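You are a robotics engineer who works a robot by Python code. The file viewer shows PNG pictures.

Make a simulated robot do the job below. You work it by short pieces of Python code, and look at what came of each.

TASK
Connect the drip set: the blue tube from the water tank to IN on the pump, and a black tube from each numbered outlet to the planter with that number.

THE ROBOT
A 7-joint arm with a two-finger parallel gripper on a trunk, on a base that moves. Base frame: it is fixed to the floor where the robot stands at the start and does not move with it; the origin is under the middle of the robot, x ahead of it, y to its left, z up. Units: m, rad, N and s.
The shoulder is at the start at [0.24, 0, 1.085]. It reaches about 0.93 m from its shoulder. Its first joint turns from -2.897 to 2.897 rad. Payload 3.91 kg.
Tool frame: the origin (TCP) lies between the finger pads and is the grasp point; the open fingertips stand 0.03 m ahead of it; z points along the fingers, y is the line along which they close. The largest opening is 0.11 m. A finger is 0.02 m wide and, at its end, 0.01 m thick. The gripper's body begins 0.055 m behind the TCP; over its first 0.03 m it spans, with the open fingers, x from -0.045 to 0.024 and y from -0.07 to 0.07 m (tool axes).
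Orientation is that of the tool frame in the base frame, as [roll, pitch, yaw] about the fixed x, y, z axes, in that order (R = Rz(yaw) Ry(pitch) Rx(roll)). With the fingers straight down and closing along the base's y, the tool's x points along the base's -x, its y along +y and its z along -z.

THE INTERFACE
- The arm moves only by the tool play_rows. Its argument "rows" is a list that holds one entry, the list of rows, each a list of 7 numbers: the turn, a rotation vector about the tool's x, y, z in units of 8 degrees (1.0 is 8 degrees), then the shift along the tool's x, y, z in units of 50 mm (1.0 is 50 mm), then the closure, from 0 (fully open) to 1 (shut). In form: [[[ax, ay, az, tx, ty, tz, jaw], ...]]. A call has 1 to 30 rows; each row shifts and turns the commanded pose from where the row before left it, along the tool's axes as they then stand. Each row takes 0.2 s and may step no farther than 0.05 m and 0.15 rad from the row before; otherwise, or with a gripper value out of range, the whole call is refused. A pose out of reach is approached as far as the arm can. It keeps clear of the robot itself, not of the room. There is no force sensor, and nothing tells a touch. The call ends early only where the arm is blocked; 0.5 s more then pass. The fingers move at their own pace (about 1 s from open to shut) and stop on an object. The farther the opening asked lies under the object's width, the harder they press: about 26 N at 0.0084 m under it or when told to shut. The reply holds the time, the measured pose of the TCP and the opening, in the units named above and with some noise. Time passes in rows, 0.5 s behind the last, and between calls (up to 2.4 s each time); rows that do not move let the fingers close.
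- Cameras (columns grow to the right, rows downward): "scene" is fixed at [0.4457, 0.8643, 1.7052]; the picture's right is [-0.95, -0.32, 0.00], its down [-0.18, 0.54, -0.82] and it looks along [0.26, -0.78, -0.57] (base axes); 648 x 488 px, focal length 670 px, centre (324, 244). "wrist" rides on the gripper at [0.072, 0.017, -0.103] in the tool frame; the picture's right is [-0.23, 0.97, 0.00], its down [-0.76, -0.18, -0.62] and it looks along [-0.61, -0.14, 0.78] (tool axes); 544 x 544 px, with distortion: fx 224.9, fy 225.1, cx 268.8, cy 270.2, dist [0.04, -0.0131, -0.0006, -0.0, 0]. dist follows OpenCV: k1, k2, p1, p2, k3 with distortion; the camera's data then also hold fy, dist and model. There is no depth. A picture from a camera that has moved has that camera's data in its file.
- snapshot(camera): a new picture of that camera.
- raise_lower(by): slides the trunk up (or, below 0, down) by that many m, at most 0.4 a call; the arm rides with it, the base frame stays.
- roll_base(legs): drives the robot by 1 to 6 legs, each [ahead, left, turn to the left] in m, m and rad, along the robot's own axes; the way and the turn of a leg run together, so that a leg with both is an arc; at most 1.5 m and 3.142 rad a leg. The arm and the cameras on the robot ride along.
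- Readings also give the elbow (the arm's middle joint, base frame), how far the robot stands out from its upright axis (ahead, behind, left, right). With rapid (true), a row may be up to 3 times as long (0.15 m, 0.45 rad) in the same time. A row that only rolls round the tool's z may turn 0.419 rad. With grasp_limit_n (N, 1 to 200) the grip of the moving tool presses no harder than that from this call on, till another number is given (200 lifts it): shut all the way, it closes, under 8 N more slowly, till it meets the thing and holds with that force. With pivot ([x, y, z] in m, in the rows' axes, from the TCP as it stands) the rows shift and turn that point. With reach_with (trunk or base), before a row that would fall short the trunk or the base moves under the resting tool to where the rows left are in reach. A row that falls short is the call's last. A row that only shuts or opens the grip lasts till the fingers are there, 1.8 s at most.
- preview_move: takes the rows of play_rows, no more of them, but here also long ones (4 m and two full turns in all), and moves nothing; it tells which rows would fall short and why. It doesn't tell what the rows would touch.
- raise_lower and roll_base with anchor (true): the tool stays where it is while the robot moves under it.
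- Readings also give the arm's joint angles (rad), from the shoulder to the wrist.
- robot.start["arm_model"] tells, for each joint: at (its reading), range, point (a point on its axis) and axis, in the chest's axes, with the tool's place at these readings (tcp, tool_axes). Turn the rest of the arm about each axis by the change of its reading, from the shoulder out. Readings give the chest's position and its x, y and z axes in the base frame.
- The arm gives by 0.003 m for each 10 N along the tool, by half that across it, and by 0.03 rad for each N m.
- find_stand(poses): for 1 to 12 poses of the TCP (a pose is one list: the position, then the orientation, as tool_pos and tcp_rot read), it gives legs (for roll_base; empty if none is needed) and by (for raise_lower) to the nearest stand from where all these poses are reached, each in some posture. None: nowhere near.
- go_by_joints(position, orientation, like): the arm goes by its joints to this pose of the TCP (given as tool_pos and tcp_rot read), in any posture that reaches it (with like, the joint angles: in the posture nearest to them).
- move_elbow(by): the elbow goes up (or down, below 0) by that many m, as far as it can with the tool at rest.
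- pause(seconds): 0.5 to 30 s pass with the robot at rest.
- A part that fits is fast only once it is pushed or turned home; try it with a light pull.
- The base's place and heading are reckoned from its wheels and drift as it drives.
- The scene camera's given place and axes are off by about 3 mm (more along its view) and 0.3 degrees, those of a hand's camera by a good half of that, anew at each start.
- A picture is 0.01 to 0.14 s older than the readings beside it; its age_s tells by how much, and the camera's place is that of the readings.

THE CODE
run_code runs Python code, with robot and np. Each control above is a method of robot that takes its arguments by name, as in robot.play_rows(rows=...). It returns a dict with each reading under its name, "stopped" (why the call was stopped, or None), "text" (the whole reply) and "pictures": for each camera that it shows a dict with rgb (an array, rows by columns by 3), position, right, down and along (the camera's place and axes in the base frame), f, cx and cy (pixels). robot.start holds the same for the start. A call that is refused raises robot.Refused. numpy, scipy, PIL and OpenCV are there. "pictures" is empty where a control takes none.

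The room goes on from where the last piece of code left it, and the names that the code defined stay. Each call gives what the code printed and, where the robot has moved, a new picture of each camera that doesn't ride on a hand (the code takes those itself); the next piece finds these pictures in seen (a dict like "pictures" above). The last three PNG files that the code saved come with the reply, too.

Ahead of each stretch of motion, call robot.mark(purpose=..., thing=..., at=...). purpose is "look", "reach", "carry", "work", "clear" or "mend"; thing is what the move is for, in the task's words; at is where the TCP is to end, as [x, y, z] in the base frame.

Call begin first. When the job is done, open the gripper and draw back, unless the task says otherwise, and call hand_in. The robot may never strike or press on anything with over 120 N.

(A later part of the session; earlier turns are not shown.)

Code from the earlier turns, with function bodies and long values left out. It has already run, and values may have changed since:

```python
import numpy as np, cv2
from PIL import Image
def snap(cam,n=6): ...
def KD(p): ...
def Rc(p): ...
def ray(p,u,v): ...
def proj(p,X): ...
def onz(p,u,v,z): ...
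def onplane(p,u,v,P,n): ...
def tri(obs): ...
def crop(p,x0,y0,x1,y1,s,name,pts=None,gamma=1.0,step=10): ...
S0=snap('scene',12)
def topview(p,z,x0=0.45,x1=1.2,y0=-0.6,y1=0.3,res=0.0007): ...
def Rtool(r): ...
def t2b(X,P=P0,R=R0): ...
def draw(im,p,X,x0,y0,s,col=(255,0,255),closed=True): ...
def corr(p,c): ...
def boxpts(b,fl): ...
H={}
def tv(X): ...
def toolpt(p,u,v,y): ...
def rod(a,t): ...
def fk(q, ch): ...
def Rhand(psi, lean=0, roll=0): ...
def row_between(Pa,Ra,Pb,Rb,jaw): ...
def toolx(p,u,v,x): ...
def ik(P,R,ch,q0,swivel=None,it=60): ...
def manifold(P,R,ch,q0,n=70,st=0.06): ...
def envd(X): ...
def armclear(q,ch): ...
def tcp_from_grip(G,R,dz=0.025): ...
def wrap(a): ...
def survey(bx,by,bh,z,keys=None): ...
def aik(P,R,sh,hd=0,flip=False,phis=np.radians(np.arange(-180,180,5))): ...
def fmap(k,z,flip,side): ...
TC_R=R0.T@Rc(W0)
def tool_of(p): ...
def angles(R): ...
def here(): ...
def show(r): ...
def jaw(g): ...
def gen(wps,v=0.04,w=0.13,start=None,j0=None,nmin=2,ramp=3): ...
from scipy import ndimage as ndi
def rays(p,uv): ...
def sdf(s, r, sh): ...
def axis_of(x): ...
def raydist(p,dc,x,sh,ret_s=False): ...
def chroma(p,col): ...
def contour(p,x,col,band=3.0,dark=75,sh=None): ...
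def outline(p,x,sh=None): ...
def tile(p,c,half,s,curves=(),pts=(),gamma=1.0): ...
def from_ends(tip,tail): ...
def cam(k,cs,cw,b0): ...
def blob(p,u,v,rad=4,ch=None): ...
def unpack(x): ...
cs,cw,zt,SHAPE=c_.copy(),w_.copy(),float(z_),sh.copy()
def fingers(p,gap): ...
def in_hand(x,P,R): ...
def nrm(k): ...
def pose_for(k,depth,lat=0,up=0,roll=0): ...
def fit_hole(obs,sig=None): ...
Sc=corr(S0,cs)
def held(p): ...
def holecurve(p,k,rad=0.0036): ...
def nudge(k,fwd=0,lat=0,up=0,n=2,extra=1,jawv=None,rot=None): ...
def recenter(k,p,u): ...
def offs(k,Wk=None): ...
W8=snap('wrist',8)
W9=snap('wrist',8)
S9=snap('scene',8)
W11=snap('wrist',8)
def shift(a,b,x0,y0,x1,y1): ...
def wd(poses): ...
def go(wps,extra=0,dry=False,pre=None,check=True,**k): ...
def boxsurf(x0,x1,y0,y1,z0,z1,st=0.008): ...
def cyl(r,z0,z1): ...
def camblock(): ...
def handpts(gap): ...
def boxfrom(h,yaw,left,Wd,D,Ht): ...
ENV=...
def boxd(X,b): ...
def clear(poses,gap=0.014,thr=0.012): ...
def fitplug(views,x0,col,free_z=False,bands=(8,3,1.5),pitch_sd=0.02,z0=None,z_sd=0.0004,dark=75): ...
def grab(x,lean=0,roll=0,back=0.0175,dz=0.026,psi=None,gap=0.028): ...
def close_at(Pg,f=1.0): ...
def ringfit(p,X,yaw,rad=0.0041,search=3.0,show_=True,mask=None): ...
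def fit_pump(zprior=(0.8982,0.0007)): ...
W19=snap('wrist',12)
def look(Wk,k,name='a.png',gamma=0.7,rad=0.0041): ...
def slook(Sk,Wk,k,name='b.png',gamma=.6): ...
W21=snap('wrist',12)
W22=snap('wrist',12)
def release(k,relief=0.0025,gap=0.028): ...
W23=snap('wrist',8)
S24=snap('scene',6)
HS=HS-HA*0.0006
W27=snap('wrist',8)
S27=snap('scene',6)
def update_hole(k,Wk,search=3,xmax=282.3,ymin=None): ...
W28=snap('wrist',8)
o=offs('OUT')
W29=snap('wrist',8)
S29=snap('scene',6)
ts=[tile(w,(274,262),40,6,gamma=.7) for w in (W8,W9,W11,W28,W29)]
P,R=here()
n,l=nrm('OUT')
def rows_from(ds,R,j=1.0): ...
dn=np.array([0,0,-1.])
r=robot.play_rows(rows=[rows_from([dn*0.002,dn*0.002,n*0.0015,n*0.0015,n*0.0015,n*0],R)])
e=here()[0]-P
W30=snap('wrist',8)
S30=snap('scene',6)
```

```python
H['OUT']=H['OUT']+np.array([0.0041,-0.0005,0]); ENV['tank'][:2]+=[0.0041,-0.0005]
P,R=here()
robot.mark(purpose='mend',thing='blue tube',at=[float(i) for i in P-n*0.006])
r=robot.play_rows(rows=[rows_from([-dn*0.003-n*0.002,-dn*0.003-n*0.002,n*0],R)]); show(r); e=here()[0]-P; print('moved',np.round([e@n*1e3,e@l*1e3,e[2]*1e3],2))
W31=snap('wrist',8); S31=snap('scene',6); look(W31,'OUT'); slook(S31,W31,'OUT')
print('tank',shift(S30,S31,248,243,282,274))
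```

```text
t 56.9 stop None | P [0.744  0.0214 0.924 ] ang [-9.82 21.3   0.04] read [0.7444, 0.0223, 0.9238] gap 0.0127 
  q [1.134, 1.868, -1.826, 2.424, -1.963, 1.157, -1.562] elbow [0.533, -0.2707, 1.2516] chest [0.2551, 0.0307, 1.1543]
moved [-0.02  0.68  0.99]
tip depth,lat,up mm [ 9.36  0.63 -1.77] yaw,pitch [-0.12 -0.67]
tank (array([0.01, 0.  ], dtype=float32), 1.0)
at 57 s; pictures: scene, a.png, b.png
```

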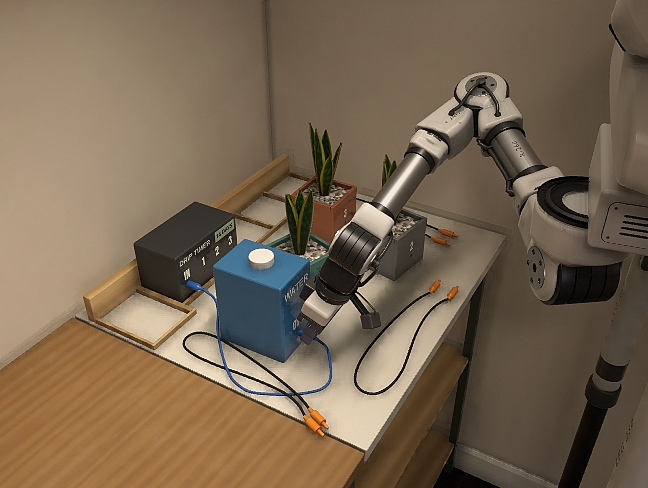

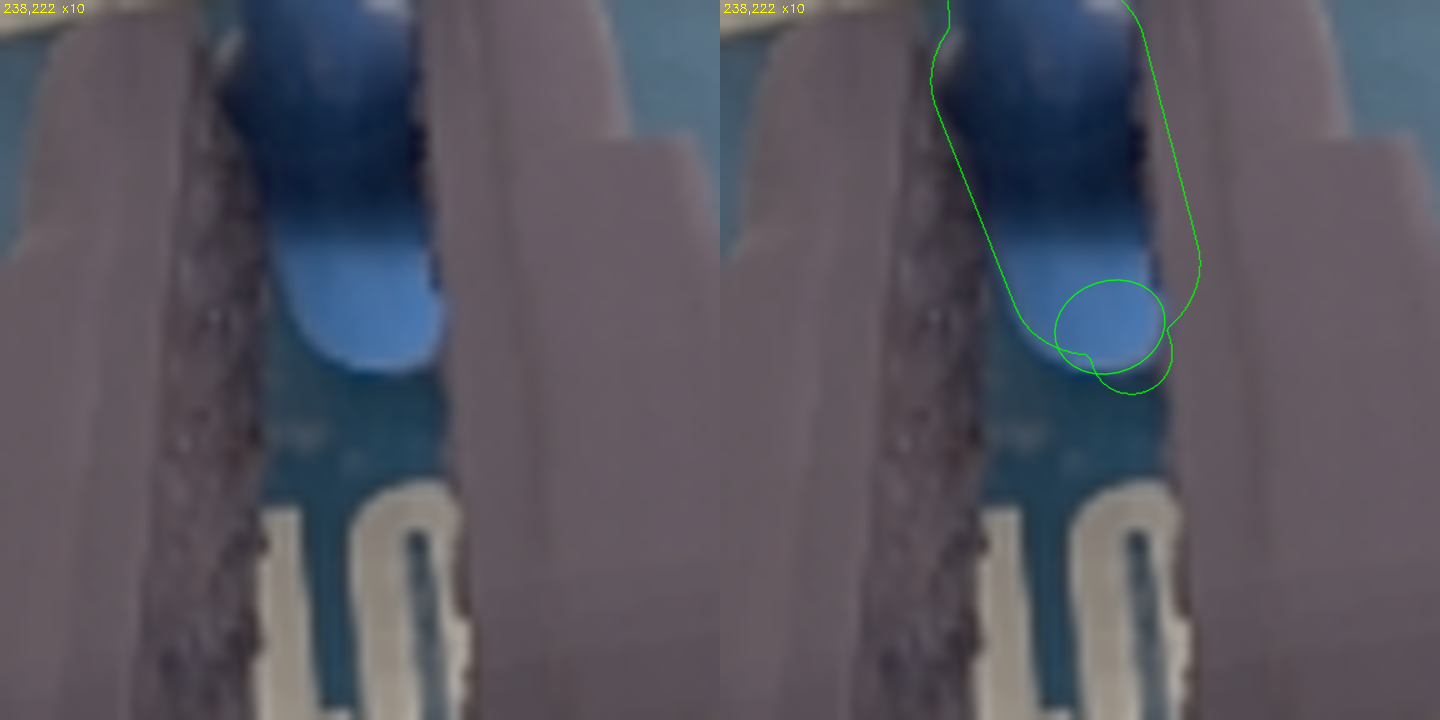

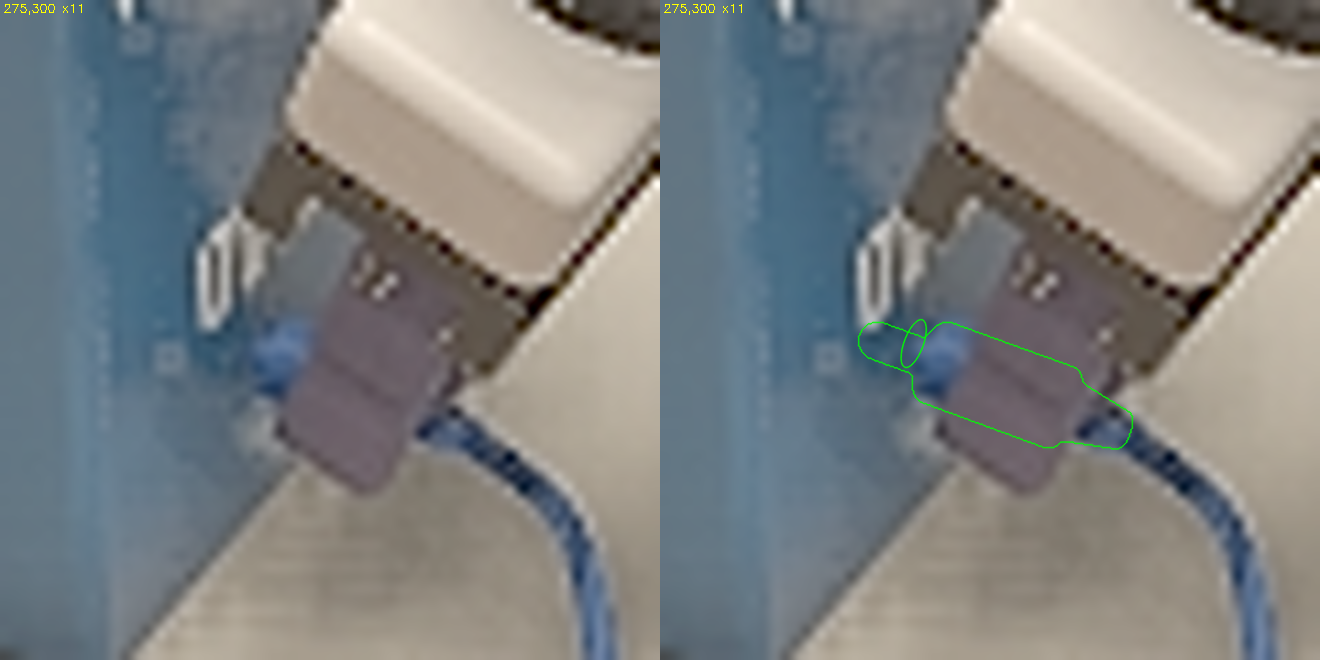

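```python
P,R=here(); Sb=S31
robot.mark(purpose='work',thing='blue tube',at=[float(i) for i in P+n*0.018])
r=robot.play_rows(rows=[rows_from([dn*0.003-n*0.002,-n*0.005,n*0],R)]); show(r); e=here()[0]-P; print('moved',np.round([e@n*1e3,e@l*1e3,e[2]*1e3],2))
W32=snap('wrist',8); S32=snap('scene',6); look(W32,'OUT',name='c.png'); print('tank',shift(Sb,S32,248,243,282,274))
o=offs('OUT')
if 0.0005<o[0]<0.0045:
    P,R=here()
    r=robot.play_rows(rows=[rows_from([n*0.028,n*0],R)]); show(r); e=here()[0]-P; print('moved',np.round([e@n*1e3,e@l*1e3,e[2]*1e3],2))
    W33=snap('wrist',8); S33=snap('scene',6)
    def hostmove(Sa,Sb,box,z):
        u,v=(box[0]+box[2])/2,(box[1]+box[3])/2; A=Sa['rgb'][box[1]:box[3],box[0]:box[2]]; B=Sb['rgb'][box[1]-20:box[3]+20,box[0]-25:box[2]+25]
        m=cv2.matchTemplate(B,A,cv2.TM_CCOEFF_NORMED); j,i=np.unravel_index(m.argmax(),m.shape)
        f=lambda a,b,c:(a-c)/(2*(a-2*b+c)); du=i-25+f(*m[j,i-1:i+2]); dv=j-20+f(*m[j-1:j+2,i])
        d=onz(Sc,u+du,v+dv,z)-onz(Sc,u,v,z); print('  host moved mm',np.round(d*1000,1),'match %.2f'%m.max()); return d
    d=hostmove(Sb,S33,(245,243,279,274),1.035); H['OUT']=H['OUT']+d; ENV['tank'][:2]+=d[:2]
    look(W33,'OUT'); slook(S33,W33,'OUT')
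```

```text
t 57.8 stop None | P [0.7359 0.021  0.9233] ang [-9.66 22.06 -0.05] read [0.7352, 0.0231, 0.923] gap 0.0128 
  q [1.14, 1.868, -1.831, 2.452, -1.991, 1.164, -1.534] elbow [0.5304, -0.2701, 1.2479] chest [0.253, 0.0301, 1.1547]
moved [-7.84 -1.74 -0.68]
tip depth,lat,up mm [ 1.85 -1.04 -1.9 ] yaw,pitch [0.04 0.08]
tank (array([ 0., -0.], dtype=float32), 1.0)
t 58.4 stop None | P [0.7618 0.018  0.9233] ang [-9.62 21.52 -0.14] read [0.7624, 0.0182, 0.9237] gap 0.0128 
  q [1.115, 1.864, -1.831, 2.368, -1.951, 1.141, -1.6] elbow [0.5362, -0.2662, 1.2498] chest [0.253, 0.03, 1.1546]
moved [26.02  1.37  0.05]
  host moved mm [15.1 -1.7  0. ] match 0.94
tip depth,lat,up mm [12.48 -0.57 -2.24] yaw,pitch [ 0.08 -0.45]
at 58 s; pictures: scene, c.png, a.png, b.png
```

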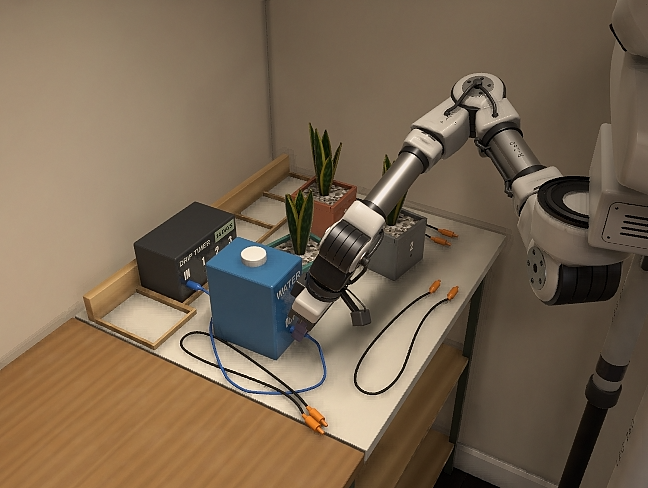

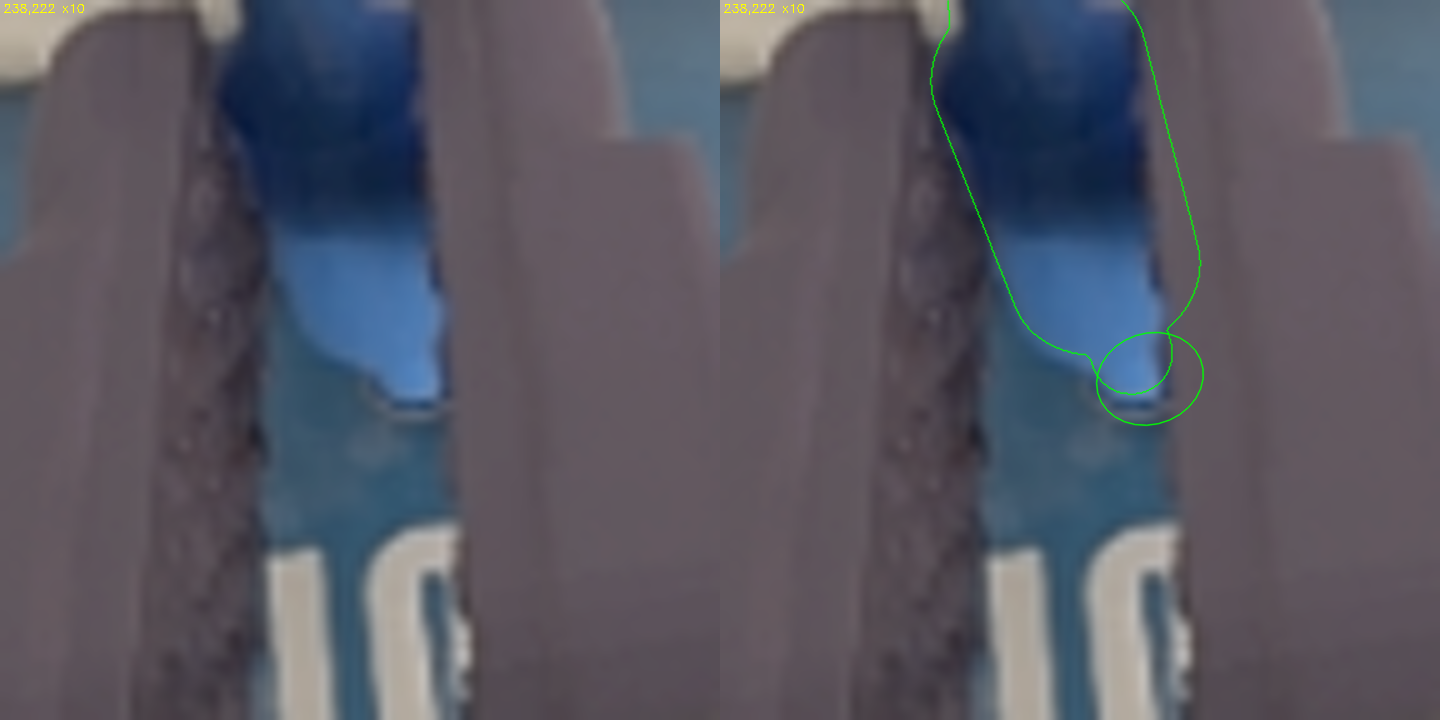

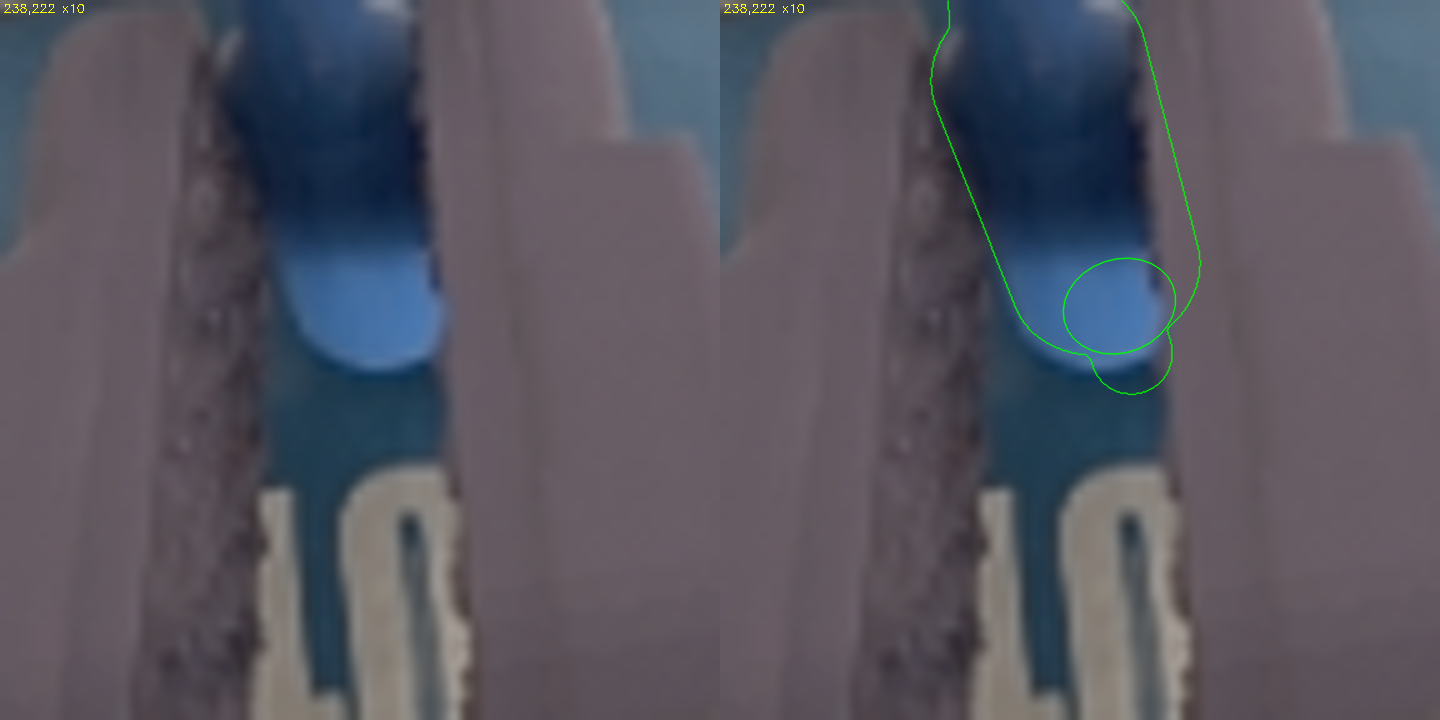

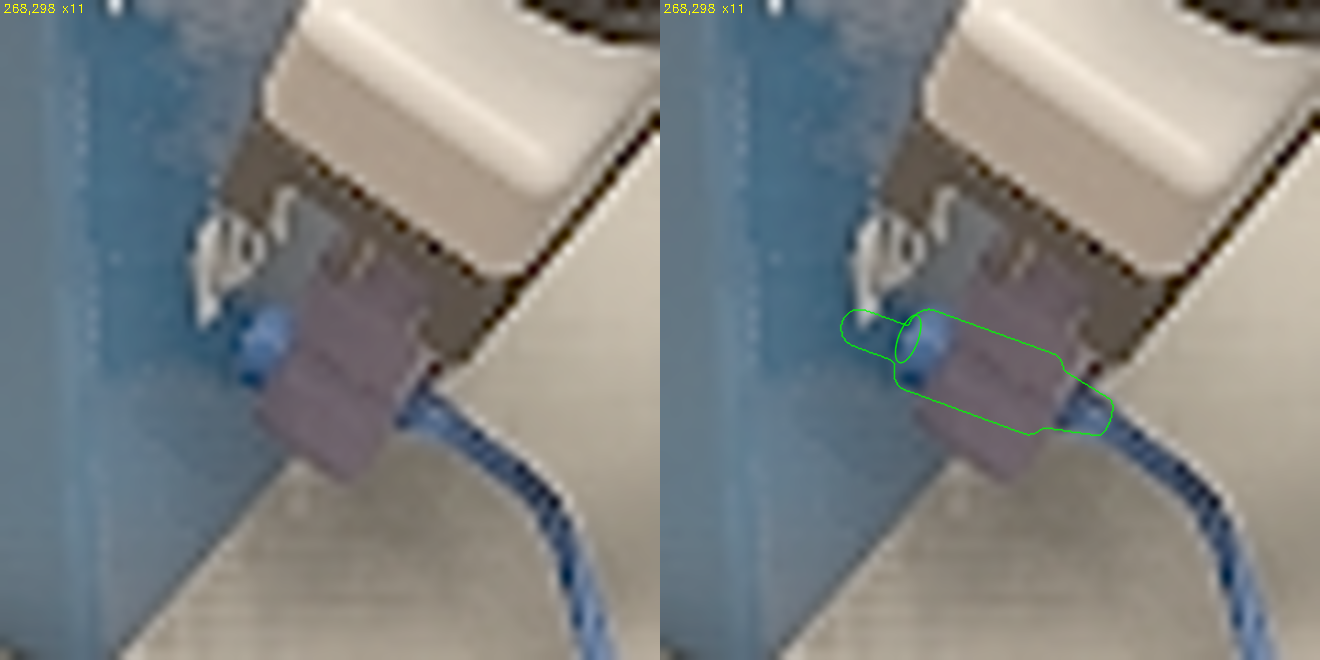

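```python
r=nudge('OUT',-0.0055,0.0,0,n=2,extra=1)
W34=snap('wrist',8); S34=snap('scene',6); d=hostmove(S33,S34,(237,241,271,272),1.035); H['OUT']=H['OUT']+d; ENV['tank'][:2]+=d[:2]
look(W34,'OUT'); print('label',shift(W33,W34,264,264,283,295))
```

```text
t 59.2 stop None | P [0.7604 0.0184 0.9227] ang [-9.58 22.15 -0.17] read [0.7614, 0.0192, 0.9235] gap 0.0128 
  q [1.121, 1.864, -1.834, 2.381, -1.97, 1.141, -1.587] elbow [0.5386, -0.2697, 1.2475] chest [0.2544, 0.0302, 1.155]
  asked [-5.5  0.   0. ] moved [-1.49  0.18 -0.64] rot [-0.13 -0.61  0.05]
  host moved mm [ 0. -0.  0.] match 1.00
tip depth,lat,up mm [11.26 -0.32 -2.43] yaw,pitch [0.13 0.18]
label (array([0.12, 0.1 ], dtype=float32), 0.99)
at 59 s; pictures: scene, a.png
```

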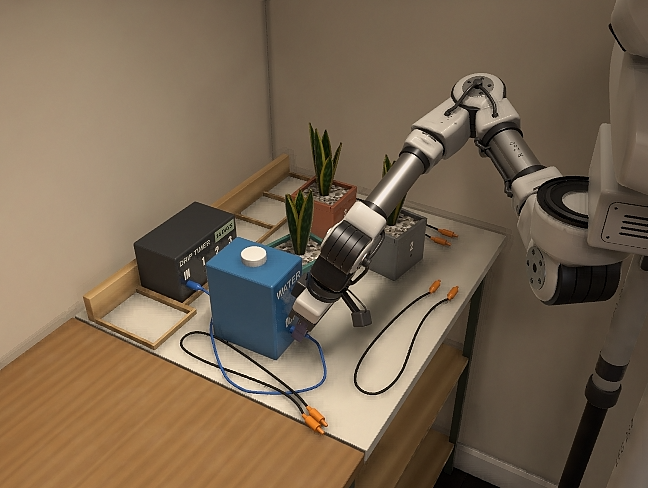

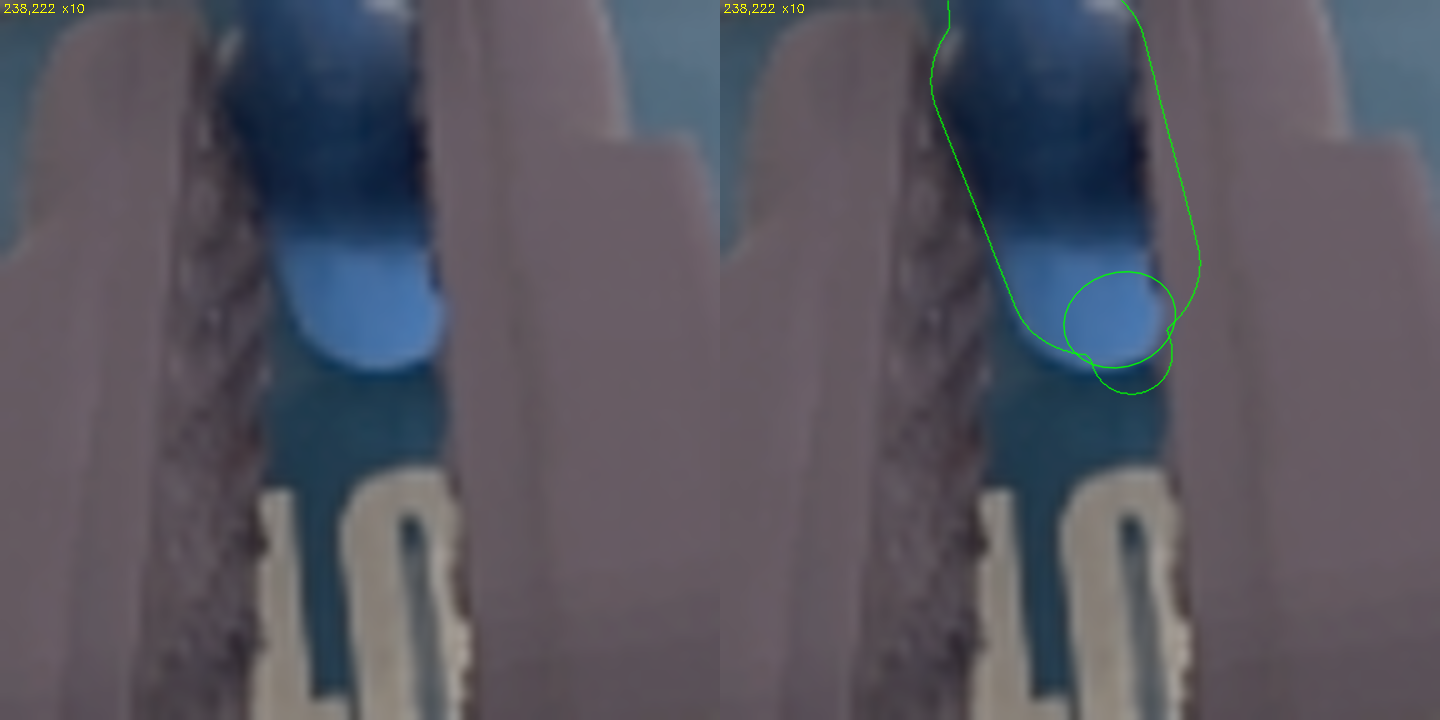

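```python
r=nudge('OUT',-0.003,0.0,0,n=2,extra=1)
W35=snap('wrist',8); S35=snap('scene',6); d=hostmove(S34,S35,(237,241,271,272),1.035); H['OUT']=H['OUT']+d; ENV['tank'][:2]+=d[:2]
look(W35,'OUT'); print('label',shift(W33,W35,264,264,283,295))
```

```text
t 59.8 stop None | P [0.7583 0.0164 0.9226] ang [-9.73 22.39 -0.19] read [0.7583, 0.019, 0.923] gap 0.0128 
  q [1.124, 1.866, -1.834, 2.391, -1.977, 1.145, -1.578] elbow [0.5348, -0.2691, 1.2519] chest [0.2543, 0.0302, 1.155]
  asked [-3.  0.  0.] moved [-1.74 -2.38 -0.15] rot [-0.06 -0.24 -0.16]
  host moved mm [-2.1 -0.2  0. ] match 0.97
tip depth,lat,up mm [11.64 -2.3  -2.4 ] yaw,pitch [-0.03  0.42]
label (array([0.15, 0.09], dtype=float32), 0.981)
at 60 s; pictures: scene, a.png
```

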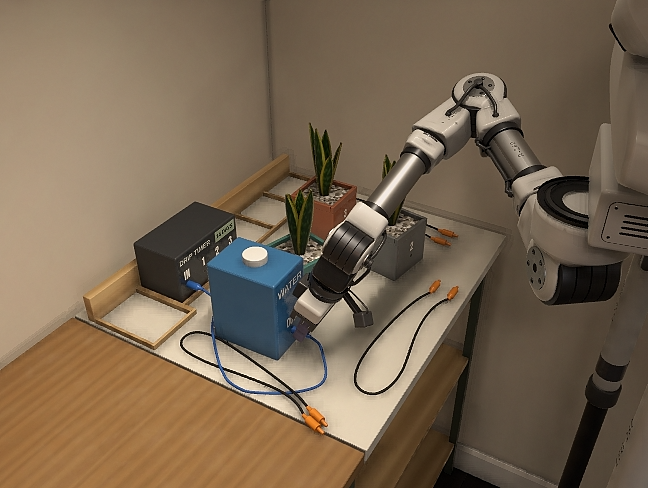

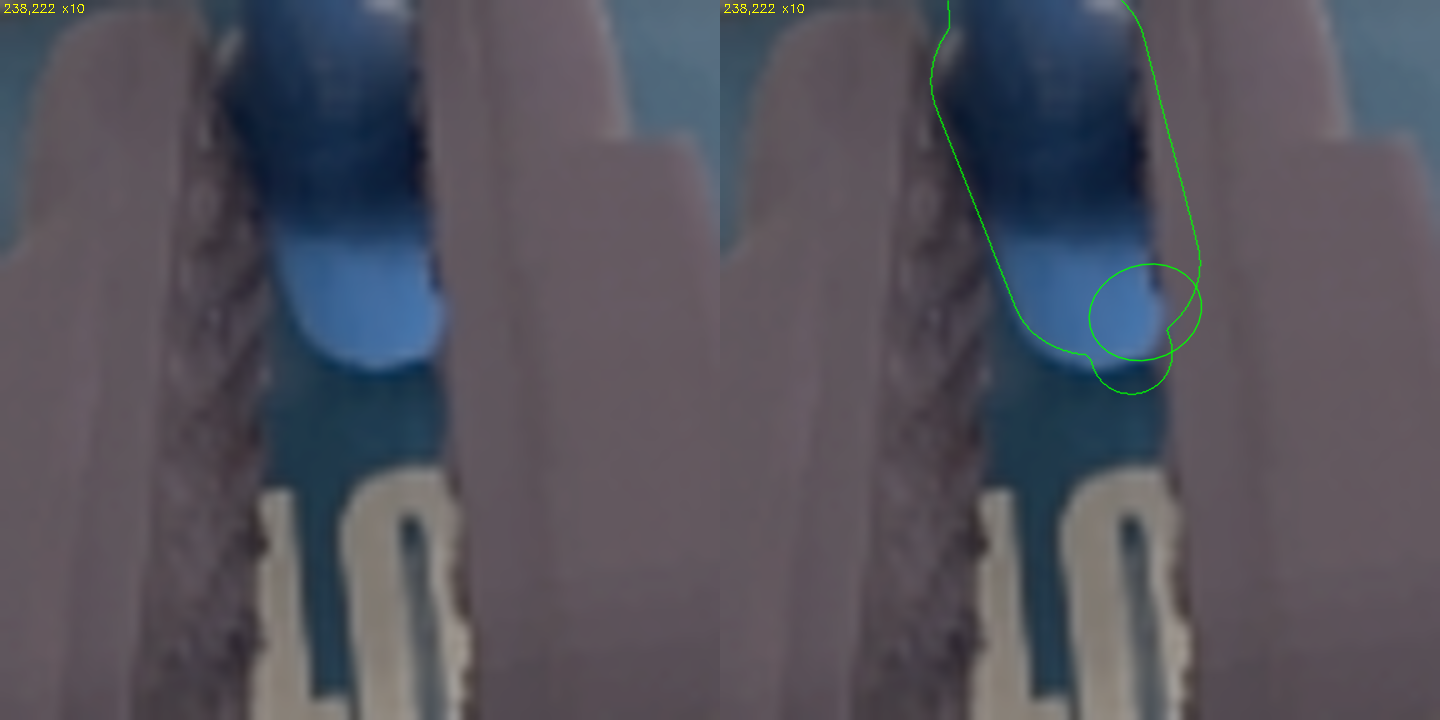

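```python
robot.mark(purpose='mend',thing='water tank',at=[float(i) for i in here()[0]-n*0.0225])
r=nudge('OUT',-0.0225,0.0,0,n=7,extra=0)
W36=snap('wrist',8); S36=snap('scene',8); d=hostmove(S35,S36,(238,241,272,272),1.035); H['OUT']=H['OUT']+d; ENV['tank'][:2]+=d[:2]
hostmove(S0,S36,(250,243,284,274),1.035)
look(W36,'OUT'); print('label',shift(W33,W36,264,264,283,295))
Image.fromarray(np.hstack([tile(S9,(305,333),20,16,gamma=.7),tile(S36,(305,333),20,16,gamma=.7)])).save('b.png')
```

```text
t 61.5 stop None | P [0.7329 0.0226 0.9233] ang [-9.74 21.97 -0.06] read [0.7321, 0.0228, 0.9237] gap 0.0128 
  q [1.143, 1.873, -1.831, 2.461, -1.993, 1.162, -1.527] elbow [0.5279, -0.2712, 1.2544] chest [0.2537, 0.0295, 1.1546]
  asked [-22.5   0.    0. ] moved [-26.06   1.86   0.78] rot [ 0.2   0.39 -0.01]
  host moved mm [-13.7   1.8   0. ] match 0.96
  host moved mm [ 9.1 -1.1  0. ] match 0.92
tip depth,lat,up mm [-0.75  0.11 -1.93] yaw,pitch [-0.04 -0.  ]
label (array([2.62, 7.42], dtype=float32), 0.935)
at 62 s; pictures: scene, a.png, b.png
```

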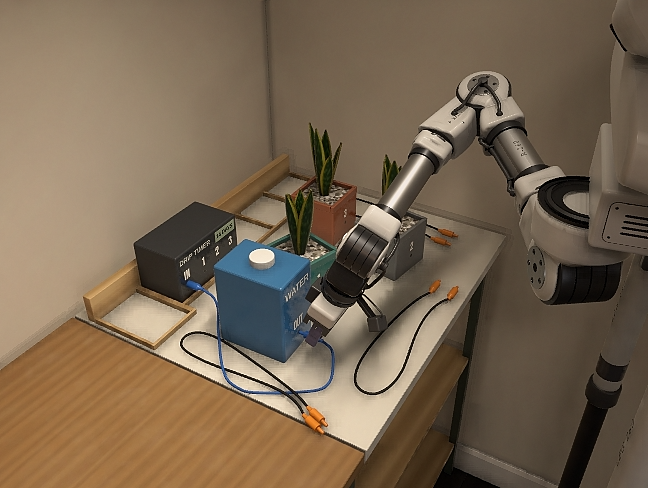

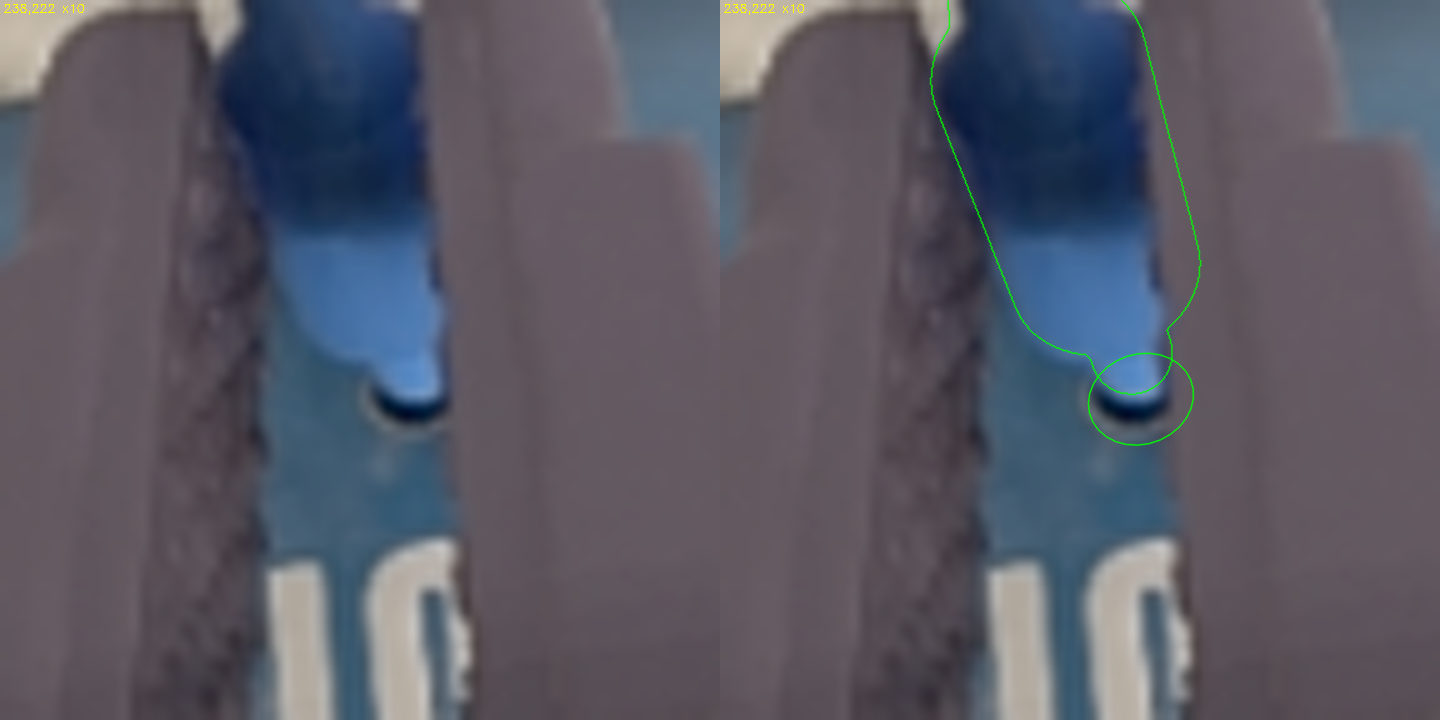

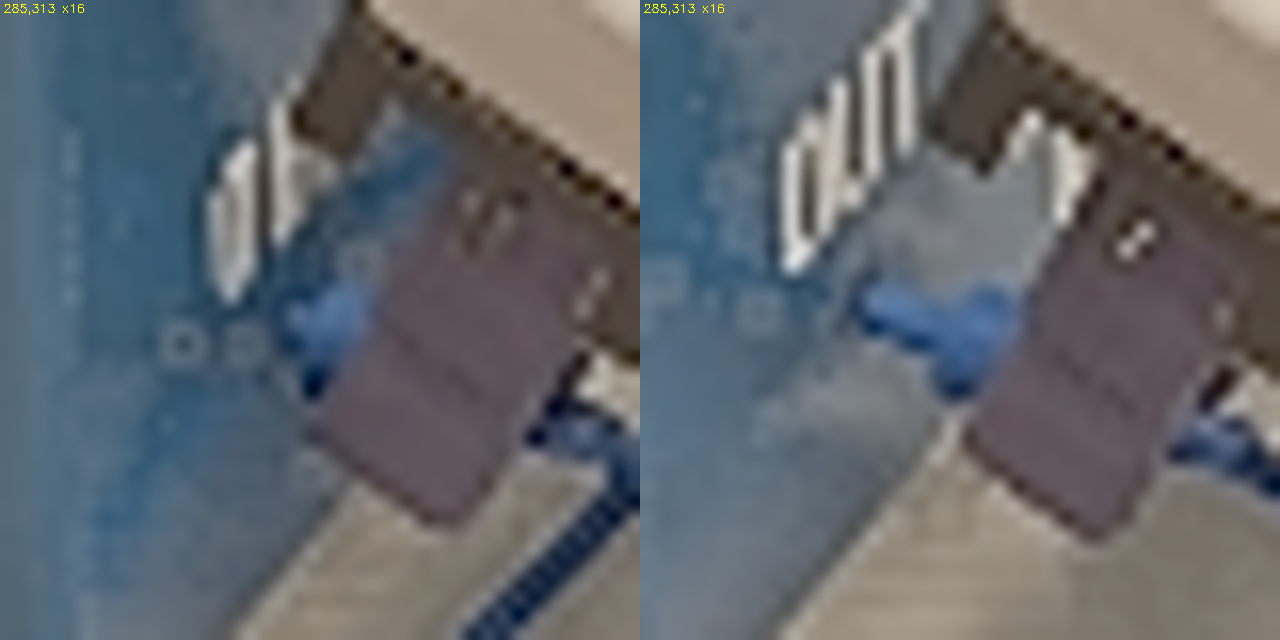

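```python
def edge_v(p,u,v0,v1,ch,sign,w=1):
    im=p['rgb'].astype(float); c=ch(im)[:,u-w:u+w+1].mean(1); vv=np.arange(v0,v1,0.05); f=ndi.map_coordinates(c,[vv],order=3); g=np.gradient(f)*sign; return vv[g.argmax()]
lum=lambda im:im[...,0]; blu=lambda im:im[...,2]
def gap_est(Wk,k,ulab,vlab,vsh,ush,hlab):
    p=corr(Wk,cw); x=held(Wk); n,l=nrm(k)
    # shoulder's top edge: depth from the held model, direction from the picture
    top=x[:3]+[0,0,0.0069]; o,d=ray(p,ush,vsh); T=o+d*((top-o)@d)
    L=onz(p,ulab,vlab,T[2]-0.0069+hlab); return (L-T)@n*1000
p=corr(W27,cw); n,l=nrm('OUT'); Hh=onz(p,279.34,265.2,0.899)
vl=edge_v(W27,280,276,286,lum,1); hl=onplane(p,280,vl,Hh,n)[2]-0.899; print('label height',hl,vl)
for nm,Wk in [('W9',W9),('W29',W29),('W31',W31),('W33',W33),('W35',W35),('W36',W36),('W27',W27)]:
    v0=264 if nm not in('W36','W27') else 272
    vl=edge_v(Wk,280,v0,v0+12,lum,1); vs=edge_v(Wk,276 if v0==264 else 274,254,262,blu,-1,w=0); print(nm,round(vl,2),round(vs,2),round(gap_est(Wk,'OUT',280,vl,vs,276,hl),2))
p=corr(W19,cw); n,l=nrm('IN'); Hh=onz(p,279.22,278.2,0.898); vl=edge_v(W19,280,286,295,lum,1); hl2=onplane(p,280,vl,Hh,n)[2]-0.898; print('label height',hl2,vl)
for nm,Wk in [('W21',W21),('W22',W22),('W23',W23)]:
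    vl=edge_v(Wk,279,264,272,lum,1); q=corr(Wk,cw); P,R=tool_of(Wk); T=P+R@np.array([-0.0173,0.0009,0.0267]); L=onz(q,279,vl,T[2]+hl2); print(nm,round(vl,2),round((L-T)@n*1000,2))
```

```text
label height 0.013847252796536758 280.400000000001
W9 267.45 256.35 4.38
W29 268.8 257.6 4.5
W31 269.6 258.55 4.31
W33 268.25 258.5 2.53
W35 268.35 258.4 2.78
W36 275.6 257.6 14.45
W27 280.4 257.55 22.0
label height 0.013555474972633319 290.60000000000105
W21 267.45 0.17
W22 267.5 -0.02
W23 268.45 0.87
at 62 s; pictures: none, as the robot has not moved
```

```python
HS=HS+TC_R@np.array([0,0.0003,0])
robot.mark(purpose='work',thing='blue tube',at=[float(i) for i in here()[0]+n*0.04])
P,R=here(); n,l=nrm('OUT')
r=robot.play_rows(rows=[rows_from([-n*0.0065,n*0.0015,n*0],R)]); show(r)
W37=snap('wrist',8); S37=snap('scene',8)
update_hole('OUT',W37); look(W37,'OUT'); slook(S37,W37,'OUT')
```

```text
t 62.2 stop None | P [0.7284 0.0233 0.9223] ang [-9.69 22.01 -0.14] read [0.7273, 0.0243, 0.9226] gap 0.0128 
  q [1.147, 1.873, -1.834, 2.477, -2.002, 1.166, -1.515] elbow [0.5264, -0.2728, 1.2541] chest [0.2539, 0.0294, 1.1546]
  ring [280.5552 265.0993] shift [-0.2 -0.2] score 25.0
tip depth,lat,up mm [-4.98  0.1  -2.49] yaw,pitch [0.01 0.04]
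at 62 s; pictures: scene, a.png, b.png
```

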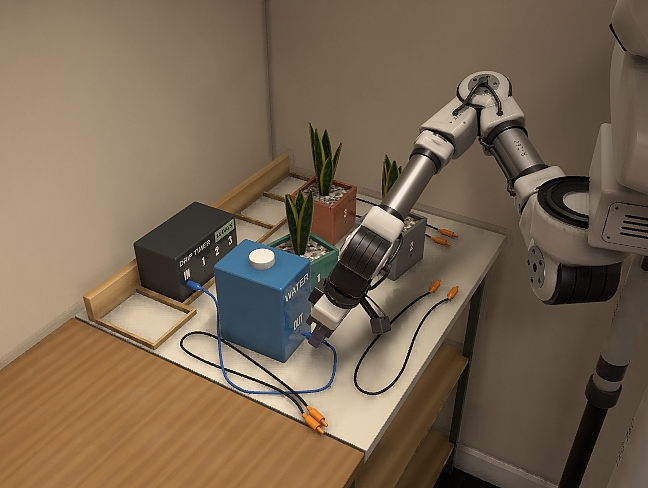

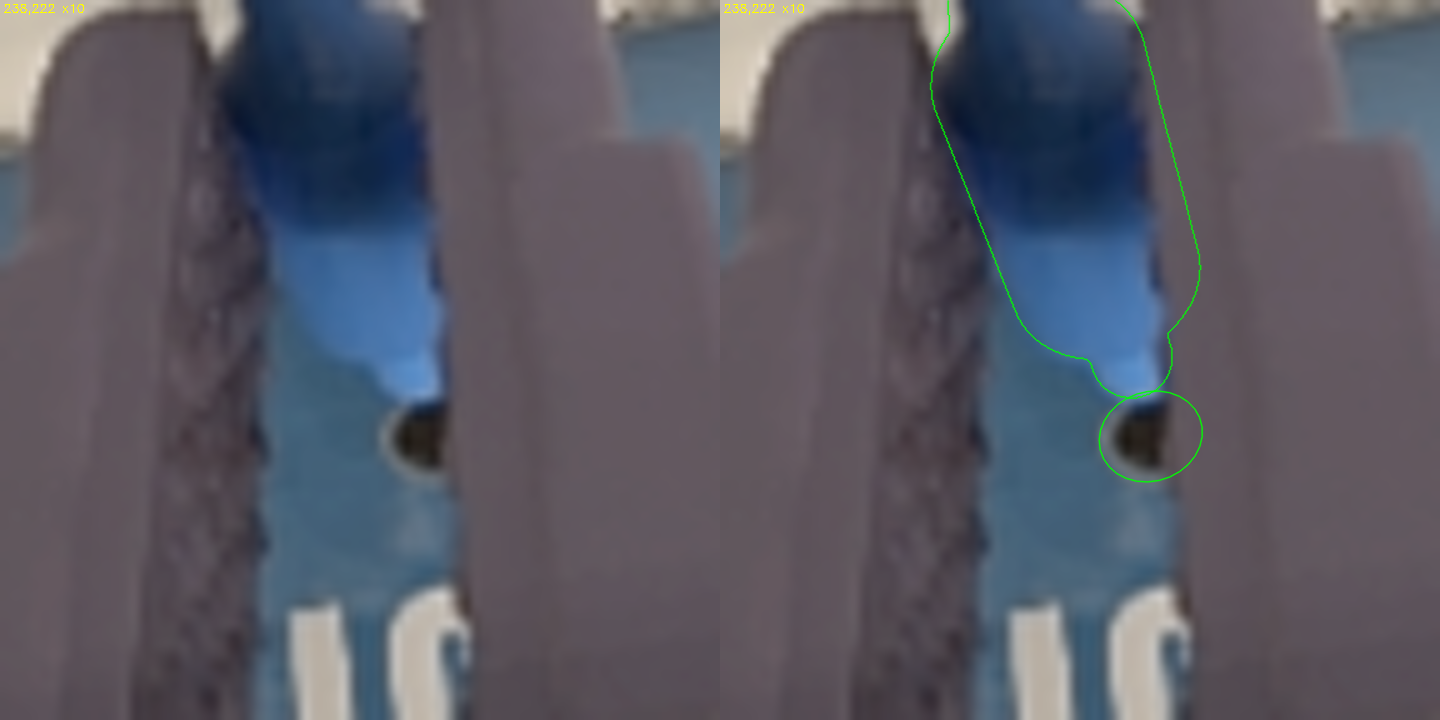

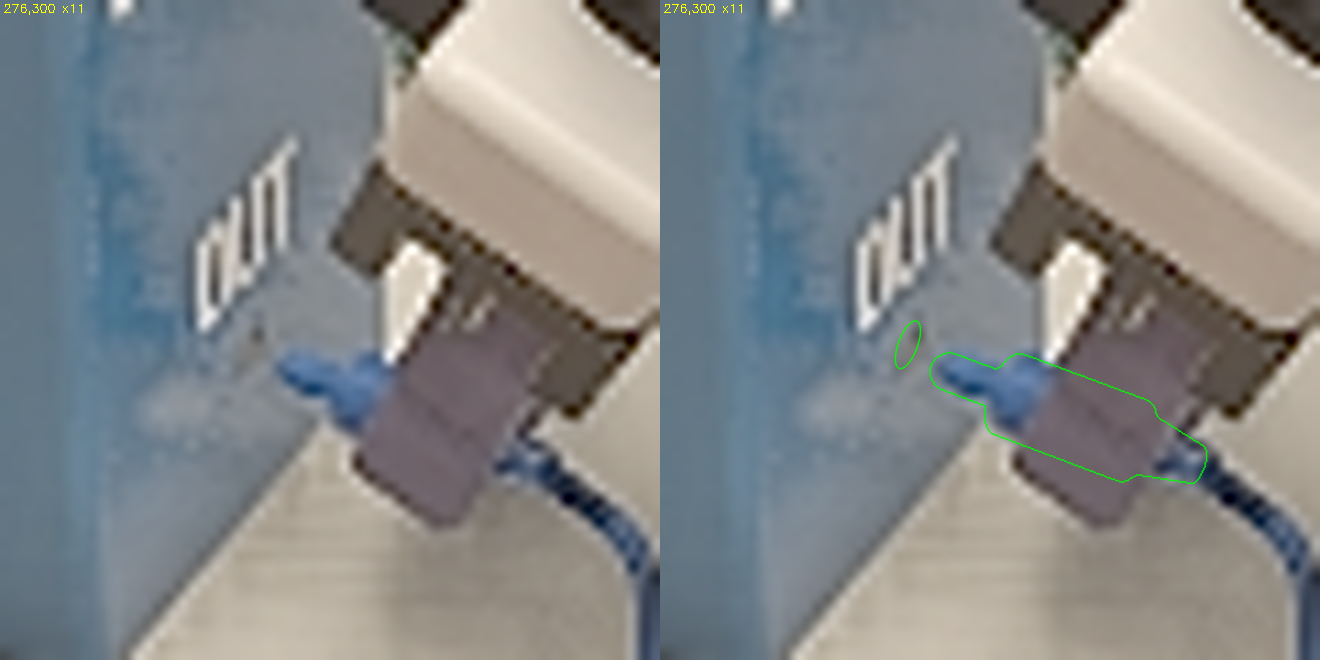

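```python
r=nudge('OUT',0.001,0,0.0016,n=1,extra=1)
W38=snap('wrist',8); S38=snap('scene',8)
u=update_hole('OUT',W38); look(W38,'OUT'); slook(S38,W38,'OUT')
```

```text
t 62.7 stop None | P [0.7276 0.0236 0.9243] ang [-9.75 22.01 -0.13] read [0.7293, 0.0243, 0.9256] gap 0.0128 
  q [1.147, 1.874, -1.829, 2.473, -1.993, 1.166, -1.518] elbow [0.5244, -0.2723, 1.2552] chest [0.2538, 0.0294, 1.1546]
  asked [1.  0.  1.6] moved [-0.87  0.17  2.  ] rot [ 0.01 -0.01 -0.06]
  ring [279.6109 262.114 ] shift [-0.7 -1.4] score 25.0
tip depth,lat,up mm [-5.2   0.59  0.51] yaw,pitch [-0.05  0.04]
at 63 s; pictures: scene, a.png, b.png
```

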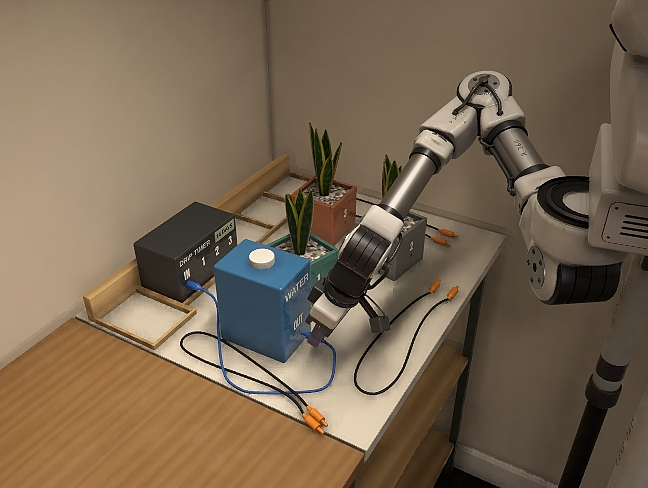

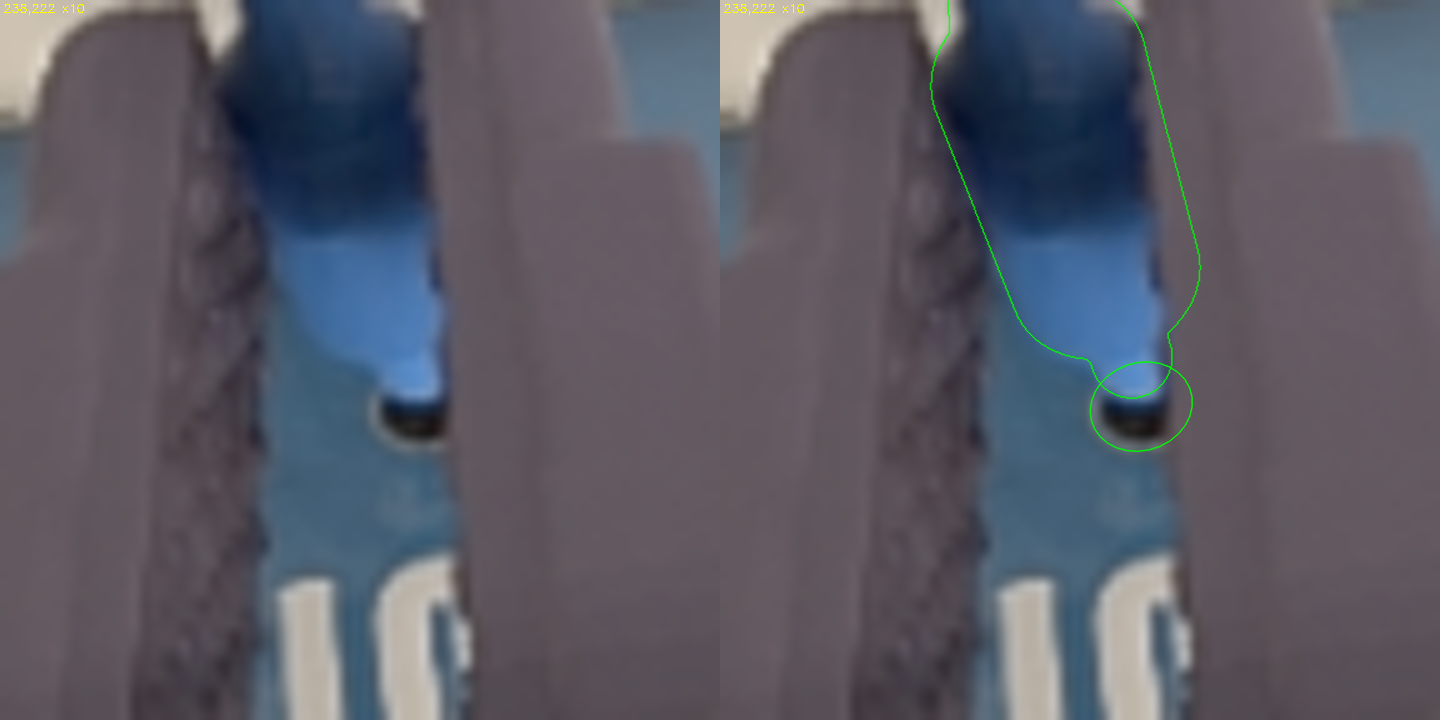

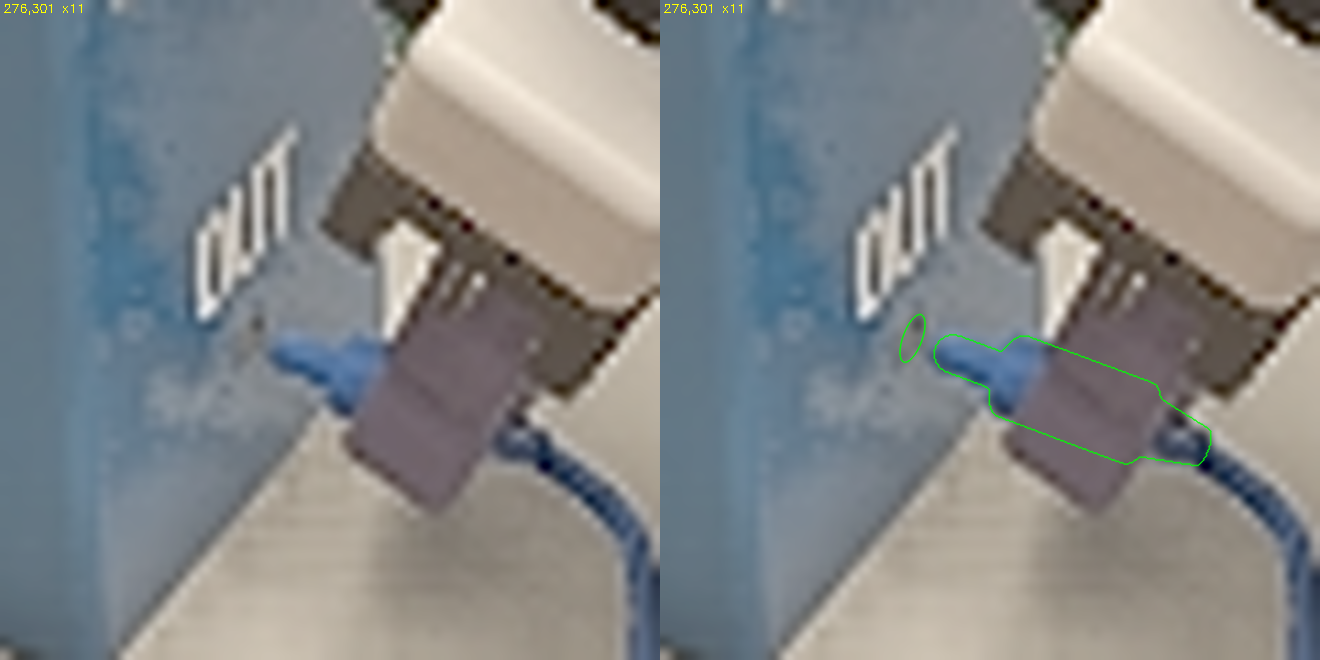

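```python
P,R=here()
r=robot.play_rows(rows=[rows_from([n*0.0495-l*0.0005,n*0],R)]); show(r); e=here()[0]-P; print('moved',np.round([e@n*1e3,e@l*1e3,e[2]*1e3],2))
W39=snap('wrist',8); S39=snap('scene',8)
d=hostmove(S38,S39,(245,243,279,274),1.035); H['OUT']=H['OUT']+d; ENV['tank'][:2]+=d[:2]
look(W39,'OUT'); slook(S39,W39,'OUT')
vl=edge_v(W39,280,262,274,lum,1); vs=edge_v(W39,276,254,262,blu,-1,w=0); print(vl,vs,'gap',gap_est(W39,'OUT',280,vl,vs,276,hl))
```

```text
t 63.3 stop None | P [0.7755 0.0158 0.9236] ang [-9.69 21.84 -0.08] read [0.7775, 0.0174, 0.9244] gap 0.0128 
  q [1.101, 1.866, -1.836, 2.327, -1.943, 1.126, -1.625] elbow [0.5409, -0.2654, 1.2509] chest [0.2542, 0.0294, 1.1546]
moved [48.47  0.36 -0.74]
  host moved mm [33.5 -4.4  0. ] match 0.93
tip depth,lat,up mm [ 9.45 -0.29 -0.35] yaw,pitch [ 0.01 -0.13]
269.35000000000167 258.25000000000097 gap 4.373949599128528
at 63 s; pictures: scene, a.png, b.png
```

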